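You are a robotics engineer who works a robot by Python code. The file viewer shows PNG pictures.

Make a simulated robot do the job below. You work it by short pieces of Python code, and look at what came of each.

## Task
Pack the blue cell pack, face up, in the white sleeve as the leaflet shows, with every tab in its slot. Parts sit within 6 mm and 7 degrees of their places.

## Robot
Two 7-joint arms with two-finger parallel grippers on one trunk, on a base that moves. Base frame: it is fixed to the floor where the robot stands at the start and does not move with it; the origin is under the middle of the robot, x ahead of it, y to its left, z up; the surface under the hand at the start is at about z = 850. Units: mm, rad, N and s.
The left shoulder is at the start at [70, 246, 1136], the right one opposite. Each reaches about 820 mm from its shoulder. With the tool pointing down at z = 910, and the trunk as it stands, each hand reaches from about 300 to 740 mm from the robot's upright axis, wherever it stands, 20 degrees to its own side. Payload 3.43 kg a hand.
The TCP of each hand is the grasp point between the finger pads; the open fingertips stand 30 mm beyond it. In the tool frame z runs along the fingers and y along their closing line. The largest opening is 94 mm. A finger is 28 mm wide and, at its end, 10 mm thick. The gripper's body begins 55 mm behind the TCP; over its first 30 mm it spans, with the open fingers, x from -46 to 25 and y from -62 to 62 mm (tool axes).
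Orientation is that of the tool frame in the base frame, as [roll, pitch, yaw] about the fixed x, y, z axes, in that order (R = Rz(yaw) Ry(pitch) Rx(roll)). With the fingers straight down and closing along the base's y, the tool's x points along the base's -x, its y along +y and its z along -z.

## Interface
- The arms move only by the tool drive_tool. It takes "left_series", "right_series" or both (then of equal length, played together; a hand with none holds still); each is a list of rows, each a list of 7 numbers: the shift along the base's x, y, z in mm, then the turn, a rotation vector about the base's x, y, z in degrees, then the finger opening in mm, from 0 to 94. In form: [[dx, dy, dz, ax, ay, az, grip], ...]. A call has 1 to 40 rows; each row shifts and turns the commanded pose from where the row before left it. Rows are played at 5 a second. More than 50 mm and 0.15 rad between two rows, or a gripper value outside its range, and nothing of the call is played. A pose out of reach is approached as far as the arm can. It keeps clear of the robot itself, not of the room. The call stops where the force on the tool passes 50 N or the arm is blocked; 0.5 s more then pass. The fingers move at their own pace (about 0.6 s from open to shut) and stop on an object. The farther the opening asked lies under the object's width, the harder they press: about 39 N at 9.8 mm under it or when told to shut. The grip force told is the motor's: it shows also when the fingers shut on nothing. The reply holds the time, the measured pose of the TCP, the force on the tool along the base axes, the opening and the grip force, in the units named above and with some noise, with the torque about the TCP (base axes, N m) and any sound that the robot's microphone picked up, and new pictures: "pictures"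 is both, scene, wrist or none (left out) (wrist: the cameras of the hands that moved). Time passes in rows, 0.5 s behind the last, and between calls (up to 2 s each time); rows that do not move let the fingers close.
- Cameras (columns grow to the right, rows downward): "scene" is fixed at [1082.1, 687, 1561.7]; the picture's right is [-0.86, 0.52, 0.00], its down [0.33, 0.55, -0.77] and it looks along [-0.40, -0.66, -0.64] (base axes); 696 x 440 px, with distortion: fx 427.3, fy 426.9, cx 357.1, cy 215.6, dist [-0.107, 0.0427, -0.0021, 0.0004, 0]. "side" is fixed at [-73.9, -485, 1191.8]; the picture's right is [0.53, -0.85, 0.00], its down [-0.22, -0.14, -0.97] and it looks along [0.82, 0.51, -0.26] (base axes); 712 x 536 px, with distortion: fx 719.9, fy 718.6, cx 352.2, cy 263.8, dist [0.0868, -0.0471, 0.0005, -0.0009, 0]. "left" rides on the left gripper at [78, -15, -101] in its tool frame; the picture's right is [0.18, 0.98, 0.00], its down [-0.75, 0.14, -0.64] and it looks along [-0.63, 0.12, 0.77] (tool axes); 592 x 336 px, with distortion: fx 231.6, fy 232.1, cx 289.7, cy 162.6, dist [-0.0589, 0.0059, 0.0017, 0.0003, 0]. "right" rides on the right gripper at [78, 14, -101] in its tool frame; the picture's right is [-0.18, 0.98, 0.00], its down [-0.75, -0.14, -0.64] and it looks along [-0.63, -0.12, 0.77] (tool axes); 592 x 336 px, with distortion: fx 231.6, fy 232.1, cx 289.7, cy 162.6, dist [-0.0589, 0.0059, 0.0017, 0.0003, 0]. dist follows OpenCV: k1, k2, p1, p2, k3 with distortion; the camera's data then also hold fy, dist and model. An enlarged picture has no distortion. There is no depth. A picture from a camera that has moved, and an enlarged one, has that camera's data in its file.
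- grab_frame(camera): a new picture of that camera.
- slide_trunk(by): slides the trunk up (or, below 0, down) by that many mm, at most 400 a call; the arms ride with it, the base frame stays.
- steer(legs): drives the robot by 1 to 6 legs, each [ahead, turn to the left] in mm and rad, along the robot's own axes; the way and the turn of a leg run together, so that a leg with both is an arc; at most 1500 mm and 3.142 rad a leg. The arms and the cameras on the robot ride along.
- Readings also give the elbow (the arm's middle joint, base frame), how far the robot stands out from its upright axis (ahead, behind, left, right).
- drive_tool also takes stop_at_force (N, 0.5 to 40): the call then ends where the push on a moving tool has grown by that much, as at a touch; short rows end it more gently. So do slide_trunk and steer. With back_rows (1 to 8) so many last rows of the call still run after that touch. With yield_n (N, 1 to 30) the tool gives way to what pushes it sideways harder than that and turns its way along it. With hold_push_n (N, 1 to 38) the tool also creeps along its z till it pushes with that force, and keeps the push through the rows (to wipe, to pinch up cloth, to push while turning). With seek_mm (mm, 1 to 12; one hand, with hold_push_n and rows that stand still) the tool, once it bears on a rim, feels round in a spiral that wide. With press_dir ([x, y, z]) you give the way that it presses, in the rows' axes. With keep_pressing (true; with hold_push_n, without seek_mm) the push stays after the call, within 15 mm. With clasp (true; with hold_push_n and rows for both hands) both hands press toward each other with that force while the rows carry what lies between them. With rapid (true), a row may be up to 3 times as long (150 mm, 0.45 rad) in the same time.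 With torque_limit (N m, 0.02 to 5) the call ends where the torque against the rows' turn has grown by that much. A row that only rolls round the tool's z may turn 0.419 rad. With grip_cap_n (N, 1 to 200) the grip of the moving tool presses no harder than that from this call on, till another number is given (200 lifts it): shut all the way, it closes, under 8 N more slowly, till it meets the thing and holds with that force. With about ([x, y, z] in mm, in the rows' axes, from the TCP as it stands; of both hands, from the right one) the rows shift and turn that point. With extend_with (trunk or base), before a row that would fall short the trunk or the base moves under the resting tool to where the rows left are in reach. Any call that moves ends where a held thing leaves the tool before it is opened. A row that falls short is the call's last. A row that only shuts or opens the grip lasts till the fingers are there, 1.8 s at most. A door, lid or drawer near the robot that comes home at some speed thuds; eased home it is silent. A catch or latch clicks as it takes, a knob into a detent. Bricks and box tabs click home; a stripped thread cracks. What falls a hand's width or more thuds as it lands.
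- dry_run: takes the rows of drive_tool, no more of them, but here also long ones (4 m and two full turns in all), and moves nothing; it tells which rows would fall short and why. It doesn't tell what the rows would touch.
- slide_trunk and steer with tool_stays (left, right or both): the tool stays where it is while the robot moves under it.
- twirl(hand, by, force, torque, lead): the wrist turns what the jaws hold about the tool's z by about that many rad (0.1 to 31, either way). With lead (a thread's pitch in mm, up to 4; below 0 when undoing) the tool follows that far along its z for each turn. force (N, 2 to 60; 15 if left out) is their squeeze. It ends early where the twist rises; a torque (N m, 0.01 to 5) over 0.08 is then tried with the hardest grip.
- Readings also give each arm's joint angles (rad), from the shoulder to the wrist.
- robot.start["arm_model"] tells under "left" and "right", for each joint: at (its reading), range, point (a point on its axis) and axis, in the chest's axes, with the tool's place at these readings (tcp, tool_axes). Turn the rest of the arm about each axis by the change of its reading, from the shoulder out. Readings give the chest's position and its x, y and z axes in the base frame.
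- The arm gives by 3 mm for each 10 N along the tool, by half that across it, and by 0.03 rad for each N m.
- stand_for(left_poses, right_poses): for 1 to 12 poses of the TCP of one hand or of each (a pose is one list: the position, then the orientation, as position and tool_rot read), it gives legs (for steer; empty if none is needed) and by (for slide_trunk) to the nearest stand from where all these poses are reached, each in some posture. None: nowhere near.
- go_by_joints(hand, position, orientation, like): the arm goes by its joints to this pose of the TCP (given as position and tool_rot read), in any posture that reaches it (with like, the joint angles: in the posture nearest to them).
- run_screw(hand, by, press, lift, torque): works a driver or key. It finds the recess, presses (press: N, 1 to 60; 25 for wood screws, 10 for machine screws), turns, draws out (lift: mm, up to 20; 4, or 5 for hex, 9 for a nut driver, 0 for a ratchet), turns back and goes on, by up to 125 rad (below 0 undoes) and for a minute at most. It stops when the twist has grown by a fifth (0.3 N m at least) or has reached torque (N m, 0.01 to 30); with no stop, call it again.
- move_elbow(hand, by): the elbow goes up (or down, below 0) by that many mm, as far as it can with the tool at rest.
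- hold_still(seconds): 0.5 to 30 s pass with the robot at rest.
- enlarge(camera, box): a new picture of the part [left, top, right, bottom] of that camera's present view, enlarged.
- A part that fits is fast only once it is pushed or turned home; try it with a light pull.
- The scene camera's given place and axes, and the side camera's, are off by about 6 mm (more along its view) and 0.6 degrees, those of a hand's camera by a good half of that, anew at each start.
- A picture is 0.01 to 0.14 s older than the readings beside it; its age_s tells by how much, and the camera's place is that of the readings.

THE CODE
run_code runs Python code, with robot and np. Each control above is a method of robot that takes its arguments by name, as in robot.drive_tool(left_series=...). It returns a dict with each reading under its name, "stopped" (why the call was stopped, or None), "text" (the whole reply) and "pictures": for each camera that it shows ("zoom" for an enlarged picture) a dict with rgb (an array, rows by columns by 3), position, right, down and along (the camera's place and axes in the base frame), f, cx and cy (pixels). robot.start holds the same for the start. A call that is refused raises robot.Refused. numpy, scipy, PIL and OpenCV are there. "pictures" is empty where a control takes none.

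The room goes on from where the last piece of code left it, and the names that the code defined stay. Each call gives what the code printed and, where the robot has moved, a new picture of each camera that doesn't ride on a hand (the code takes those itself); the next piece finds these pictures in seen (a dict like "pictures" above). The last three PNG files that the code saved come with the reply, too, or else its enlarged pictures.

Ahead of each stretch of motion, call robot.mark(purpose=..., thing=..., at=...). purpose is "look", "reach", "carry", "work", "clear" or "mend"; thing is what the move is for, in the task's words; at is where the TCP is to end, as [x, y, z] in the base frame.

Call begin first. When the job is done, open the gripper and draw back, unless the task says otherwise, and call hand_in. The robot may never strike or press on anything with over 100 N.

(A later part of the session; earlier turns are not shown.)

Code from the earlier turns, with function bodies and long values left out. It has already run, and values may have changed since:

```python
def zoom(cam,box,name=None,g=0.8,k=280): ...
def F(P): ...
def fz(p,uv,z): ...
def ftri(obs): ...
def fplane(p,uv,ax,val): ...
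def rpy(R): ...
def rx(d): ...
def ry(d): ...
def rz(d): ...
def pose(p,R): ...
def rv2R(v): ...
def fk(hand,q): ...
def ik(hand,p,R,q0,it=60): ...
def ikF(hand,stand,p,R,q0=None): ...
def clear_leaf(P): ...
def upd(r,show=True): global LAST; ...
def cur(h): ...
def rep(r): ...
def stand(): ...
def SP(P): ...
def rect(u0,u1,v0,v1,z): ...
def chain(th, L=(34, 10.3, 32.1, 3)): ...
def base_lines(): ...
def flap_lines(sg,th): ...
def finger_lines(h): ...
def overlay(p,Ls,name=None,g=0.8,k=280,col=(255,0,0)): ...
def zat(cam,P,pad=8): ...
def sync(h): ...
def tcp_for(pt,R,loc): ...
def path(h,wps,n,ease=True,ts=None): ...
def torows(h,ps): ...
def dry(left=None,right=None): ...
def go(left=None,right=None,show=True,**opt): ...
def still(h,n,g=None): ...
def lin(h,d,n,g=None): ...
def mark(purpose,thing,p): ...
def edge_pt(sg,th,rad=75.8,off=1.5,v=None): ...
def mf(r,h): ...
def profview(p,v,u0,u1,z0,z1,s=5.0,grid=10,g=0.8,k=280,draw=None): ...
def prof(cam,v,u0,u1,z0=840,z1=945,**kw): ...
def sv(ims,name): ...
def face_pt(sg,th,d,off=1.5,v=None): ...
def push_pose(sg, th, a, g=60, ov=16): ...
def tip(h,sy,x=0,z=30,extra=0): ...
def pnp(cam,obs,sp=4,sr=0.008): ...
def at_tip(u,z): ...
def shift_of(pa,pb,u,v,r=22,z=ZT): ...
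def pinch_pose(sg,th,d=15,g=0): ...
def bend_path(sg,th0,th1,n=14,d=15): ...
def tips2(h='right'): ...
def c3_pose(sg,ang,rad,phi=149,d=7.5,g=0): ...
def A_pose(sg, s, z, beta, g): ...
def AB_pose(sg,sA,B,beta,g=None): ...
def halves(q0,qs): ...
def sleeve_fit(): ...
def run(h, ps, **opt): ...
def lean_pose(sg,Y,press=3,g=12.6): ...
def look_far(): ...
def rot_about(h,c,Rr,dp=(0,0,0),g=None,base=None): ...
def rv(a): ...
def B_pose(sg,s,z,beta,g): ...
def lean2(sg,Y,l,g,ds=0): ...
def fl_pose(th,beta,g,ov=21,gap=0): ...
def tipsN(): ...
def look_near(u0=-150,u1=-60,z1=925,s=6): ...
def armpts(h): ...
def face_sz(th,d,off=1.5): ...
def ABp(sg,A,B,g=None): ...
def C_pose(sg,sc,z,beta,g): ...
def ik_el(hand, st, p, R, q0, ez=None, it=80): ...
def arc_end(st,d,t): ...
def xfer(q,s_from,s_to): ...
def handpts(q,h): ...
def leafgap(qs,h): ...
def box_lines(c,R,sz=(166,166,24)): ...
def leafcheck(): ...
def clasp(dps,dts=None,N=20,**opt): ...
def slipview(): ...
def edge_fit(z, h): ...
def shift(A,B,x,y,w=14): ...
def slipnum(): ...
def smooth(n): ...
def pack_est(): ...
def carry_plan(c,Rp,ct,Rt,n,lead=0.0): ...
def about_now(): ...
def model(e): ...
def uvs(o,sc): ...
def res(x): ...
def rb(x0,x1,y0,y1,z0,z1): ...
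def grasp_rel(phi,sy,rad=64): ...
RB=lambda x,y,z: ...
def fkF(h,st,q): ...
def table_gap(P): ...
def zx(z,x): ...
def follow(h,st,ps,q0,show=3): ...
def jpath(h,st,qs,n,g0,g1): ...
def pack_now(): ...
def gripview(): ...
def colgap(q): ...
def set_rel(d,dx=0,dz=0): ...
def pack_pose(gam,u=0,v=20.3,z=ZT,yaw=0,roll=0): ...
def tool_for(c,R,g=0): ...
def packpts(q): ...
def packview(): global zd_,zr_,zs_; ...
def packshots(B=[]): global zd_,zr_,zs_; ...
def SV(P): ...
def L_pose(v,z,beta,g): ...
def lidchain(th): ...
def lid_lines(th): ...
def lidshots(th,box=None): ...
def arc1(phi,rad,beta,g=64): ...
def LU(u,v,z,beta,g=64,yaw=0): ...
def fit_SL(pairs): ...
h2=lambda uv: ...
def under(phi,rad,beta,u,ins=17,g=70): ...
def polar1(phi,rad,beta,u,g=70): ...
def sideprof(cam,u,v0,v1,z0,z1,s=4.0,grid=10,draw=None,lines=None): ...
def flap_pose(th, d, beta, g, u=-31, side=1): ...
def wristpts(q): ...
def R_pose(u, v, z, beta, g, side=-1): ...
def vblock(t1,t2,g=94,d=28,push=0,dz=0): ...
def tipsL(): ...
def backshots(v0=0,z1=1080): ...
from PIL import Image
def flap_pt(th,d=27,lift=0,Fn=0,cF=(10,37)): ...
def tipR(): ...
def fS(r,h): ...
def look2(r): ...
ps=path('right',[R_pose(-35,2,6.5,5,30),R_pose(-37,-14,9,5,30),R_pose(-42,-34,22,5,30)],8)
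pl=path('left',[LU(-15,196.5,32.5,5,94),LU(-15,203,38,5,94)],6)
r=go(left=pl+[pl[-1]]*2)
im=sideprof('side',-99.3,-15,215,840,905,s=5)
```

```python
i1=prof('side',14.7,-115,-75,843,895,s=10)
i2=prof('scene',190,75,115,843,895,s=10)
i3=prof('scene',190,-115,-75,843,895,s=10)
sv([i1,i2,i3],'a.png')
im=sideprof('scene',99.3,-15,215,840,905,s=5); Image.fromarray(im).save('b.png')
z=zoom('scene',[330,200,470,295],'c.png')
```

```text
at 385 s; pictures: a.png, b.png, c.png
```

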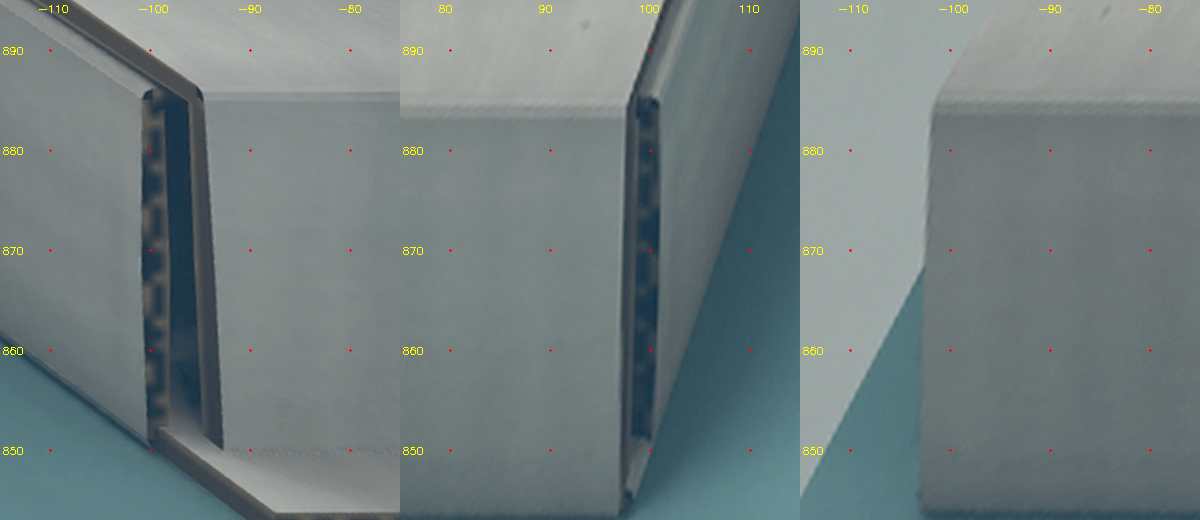

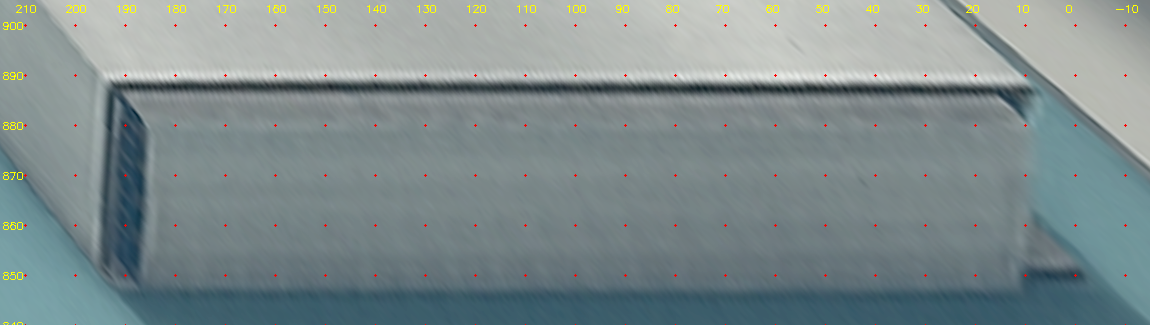

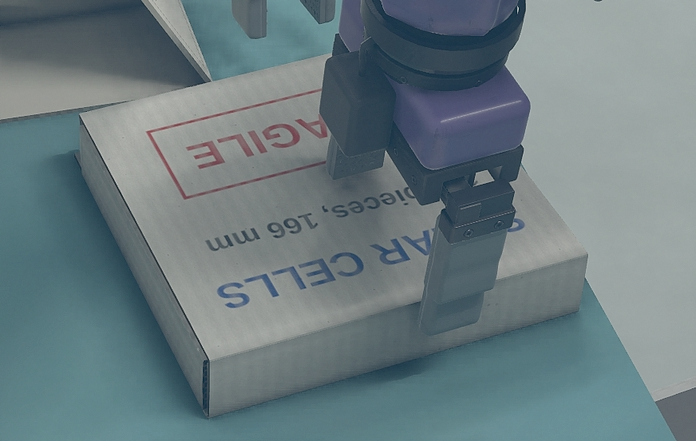

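```python
pl=path('left',[LU(-20,212,75,4,94),LU(-55,255,165,0,94)],10)
ps=path('right',[R_pose(-58,-45,60,4,45),R_pose(-90,-80,150,0,94)],10)
print(leafgap(ps,'r'))
t=robot.dry_run(left_series=torows('left',pl),right_series=torows('right',ps))['text']; print(t)
assert 'every row is in reach' in t and min(leafgap(ps,'r'))>15
mark('clear','white sleeve',pl[-1][0])
r=go(left=pl,right=ps)
z=zoom('side',[205,285,350,385],'a.png')
im=sideprof('side',-99.3,-15,215,840,905,s=5); Image.fromarray(im).save('b.png')
im=prof('side',8.5,-110,110,838,900,s=5); Image.fromarray(im).save('c.png')
```

```text
[27, 35, 44, 53, 63, 72, 80, 87, 93, 96]
every row is in reach
t 388.0 stopped: None
   left [ -78.15  197.49 1044.6 ] z [-0.004, -0.005, -1.0] y [-0.128, 0.992, -0.005] g 93.3 gf 0.0 F [-0.13 -0.25  0.2 ] M [-0.0, 0.03, -0.04]
   right [ -76.02 -106.97 1031.7 ] z [-0.001, 0.007, -1.0] y [-0.992, -0.128, 0.001] g 93.8 gf 0.1 F [-0.31 -0.63 -0.1 ] M [0.01, 0.01, 0.0]
   left joints allow a turn about the tool's z of : [4.712, -1.745]
   right joints allow a turn about the tool's z of : [3.142, -3.316]
   err left [ 0.03 -0.63 -1.2 ] [-0.3   0.25  0.13]
   err right [-1.14 -1.09  0.9 ] [0.39 0.08 0.15]
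at 388 s; pictures: scene, side, a.png, b.png, c.png
```

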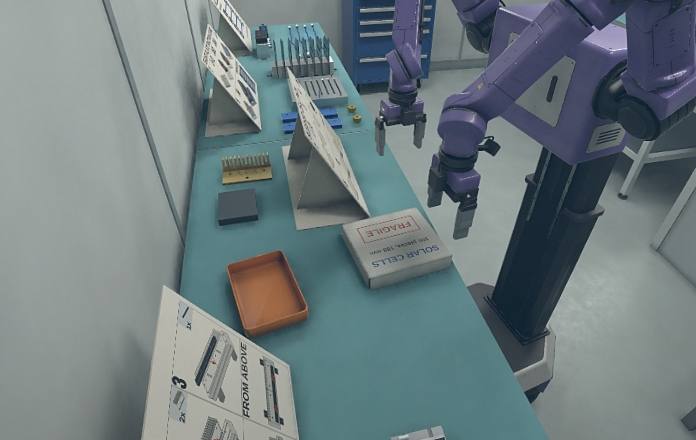

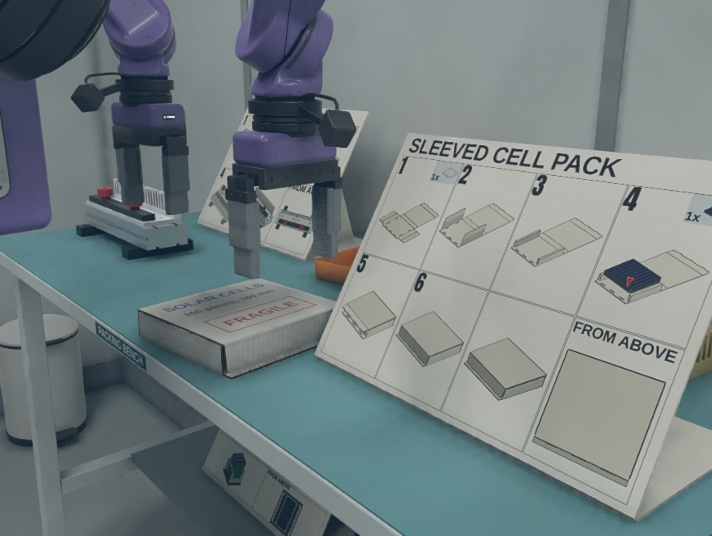

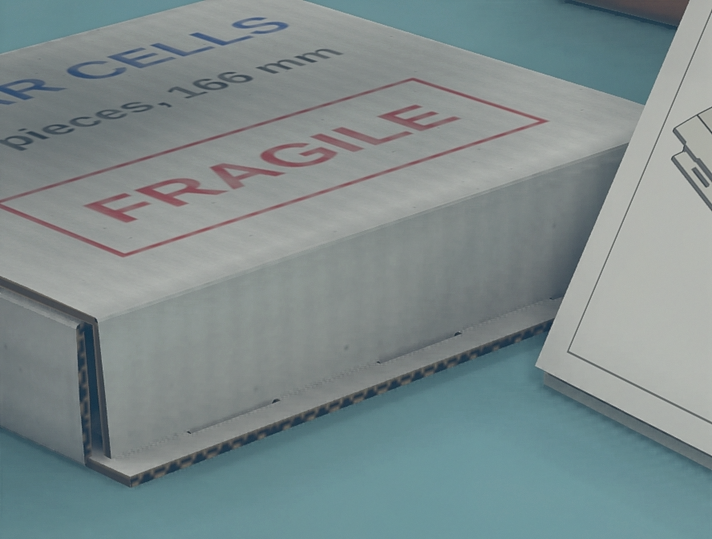

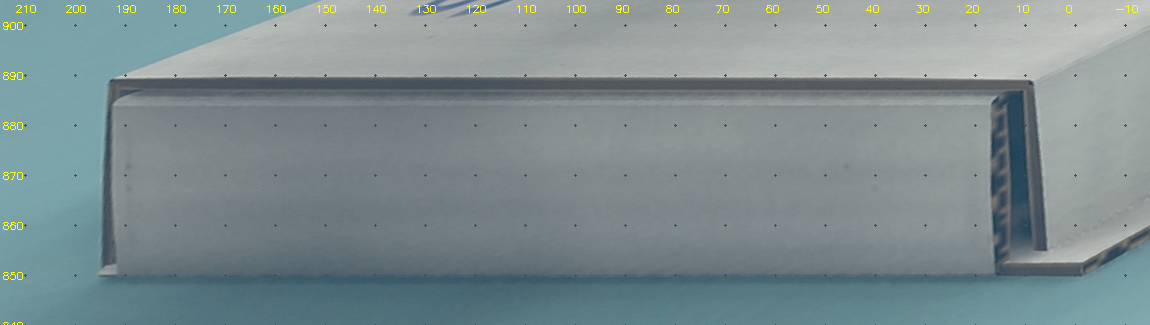

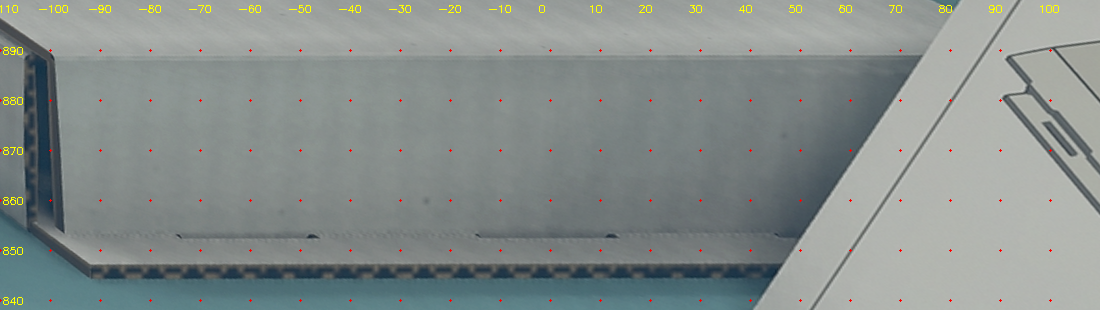

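```python
r=robot.hold_still(seconds=3); print(r.get('heard'), r['stopped'])
for c,n in (('scene','a.png'),('side','b.png')):
    a=robot.start['pictures'][c]['rgb']; b=robot.grab_frame(camera=c)['pictures'][c]['rgb']
    sv([a,b],n)
im=sideprof('side',-99.3,-15,215,840,905,s=5); im2=prof('side',8.5,-115,115,838,900,s=5)
Image.fromarray(np.vstack([im,im2])).save('c.png')
```

```text
None None
at 391 s; pictures: scene, side, a.png, b.png, c.png
```

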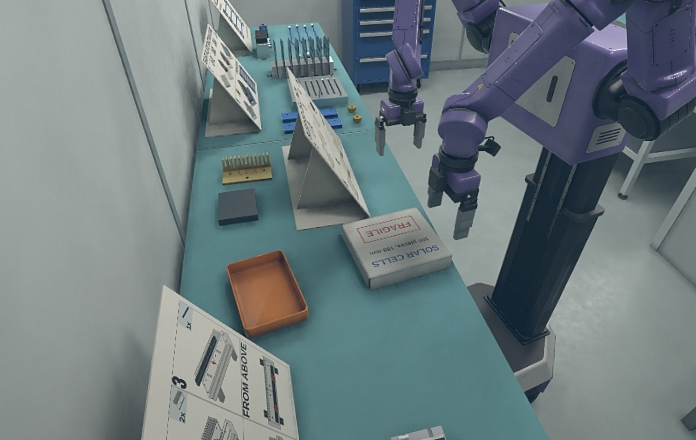

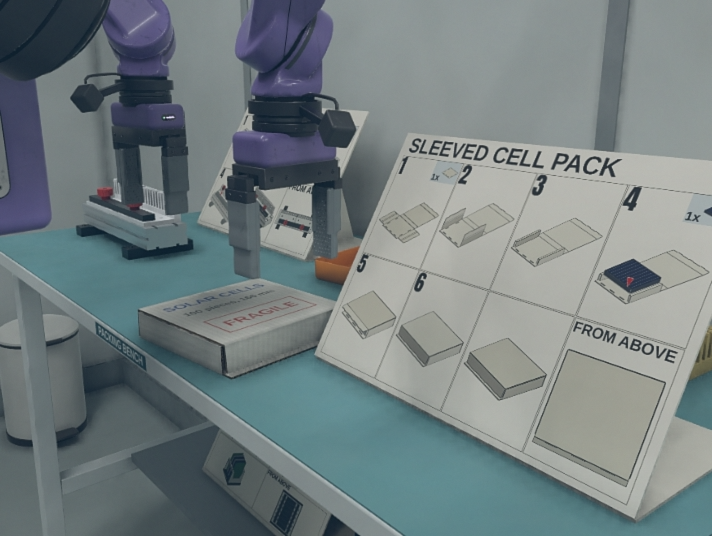

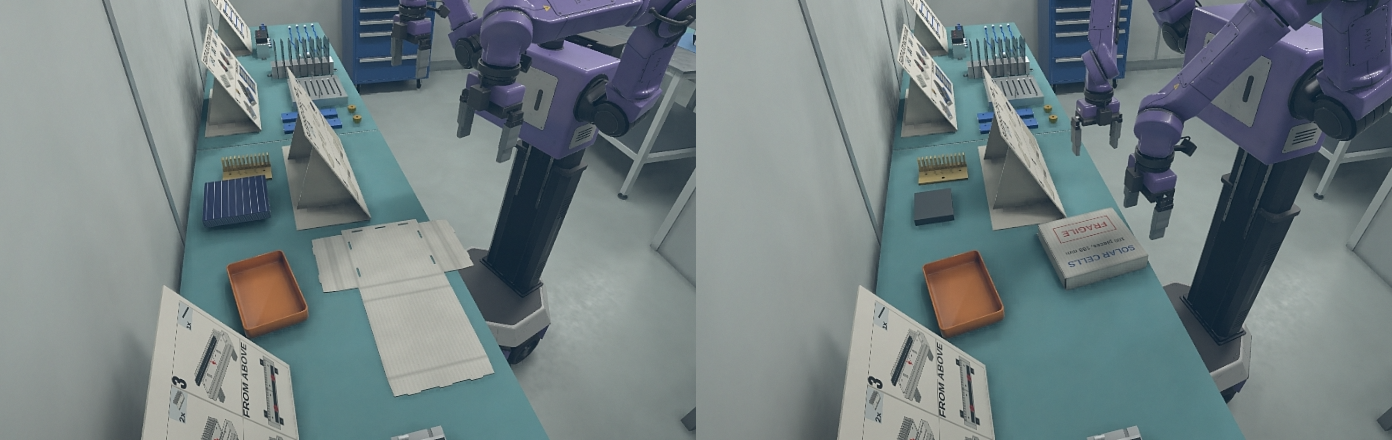

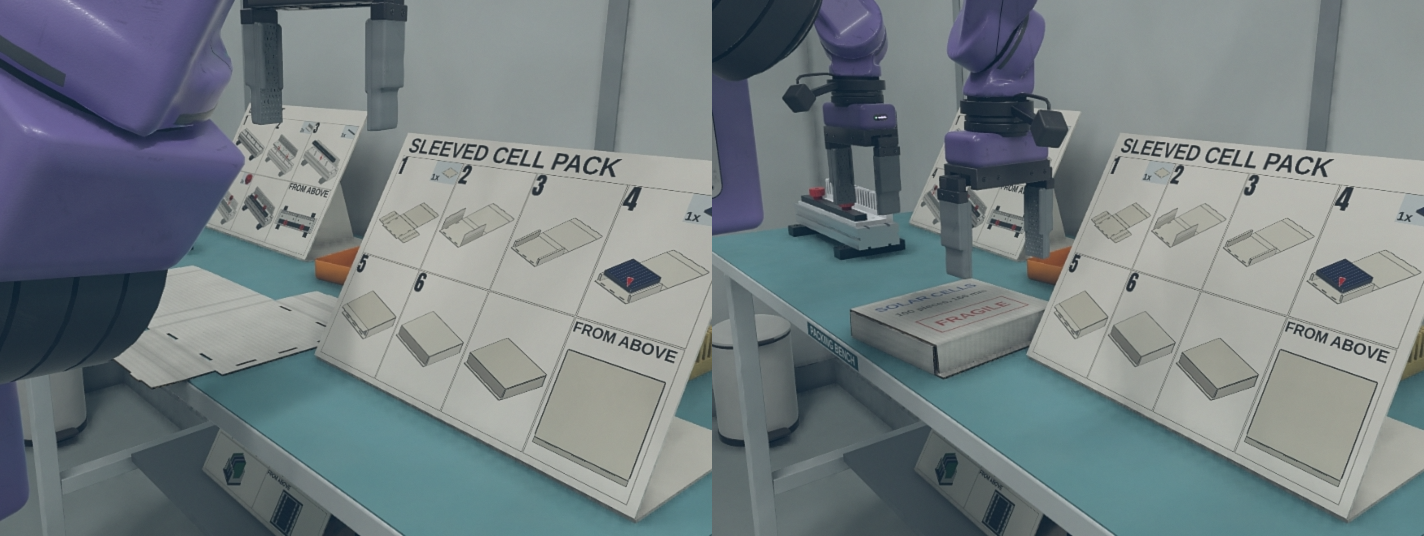

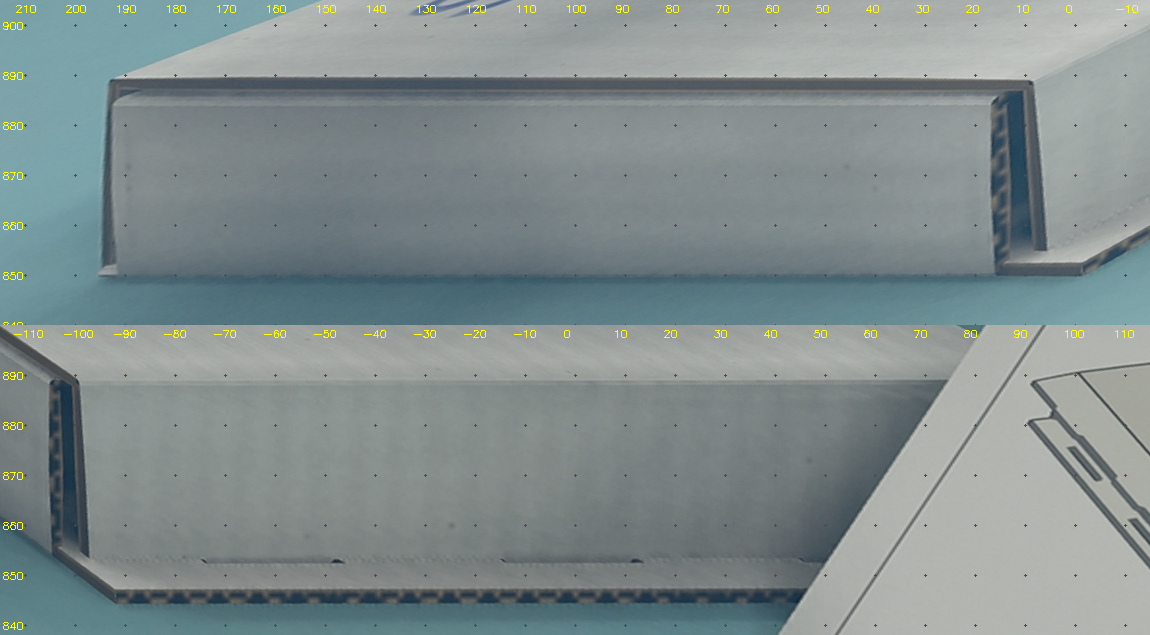

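Request:
hand_in()

```text
Handed in.
```

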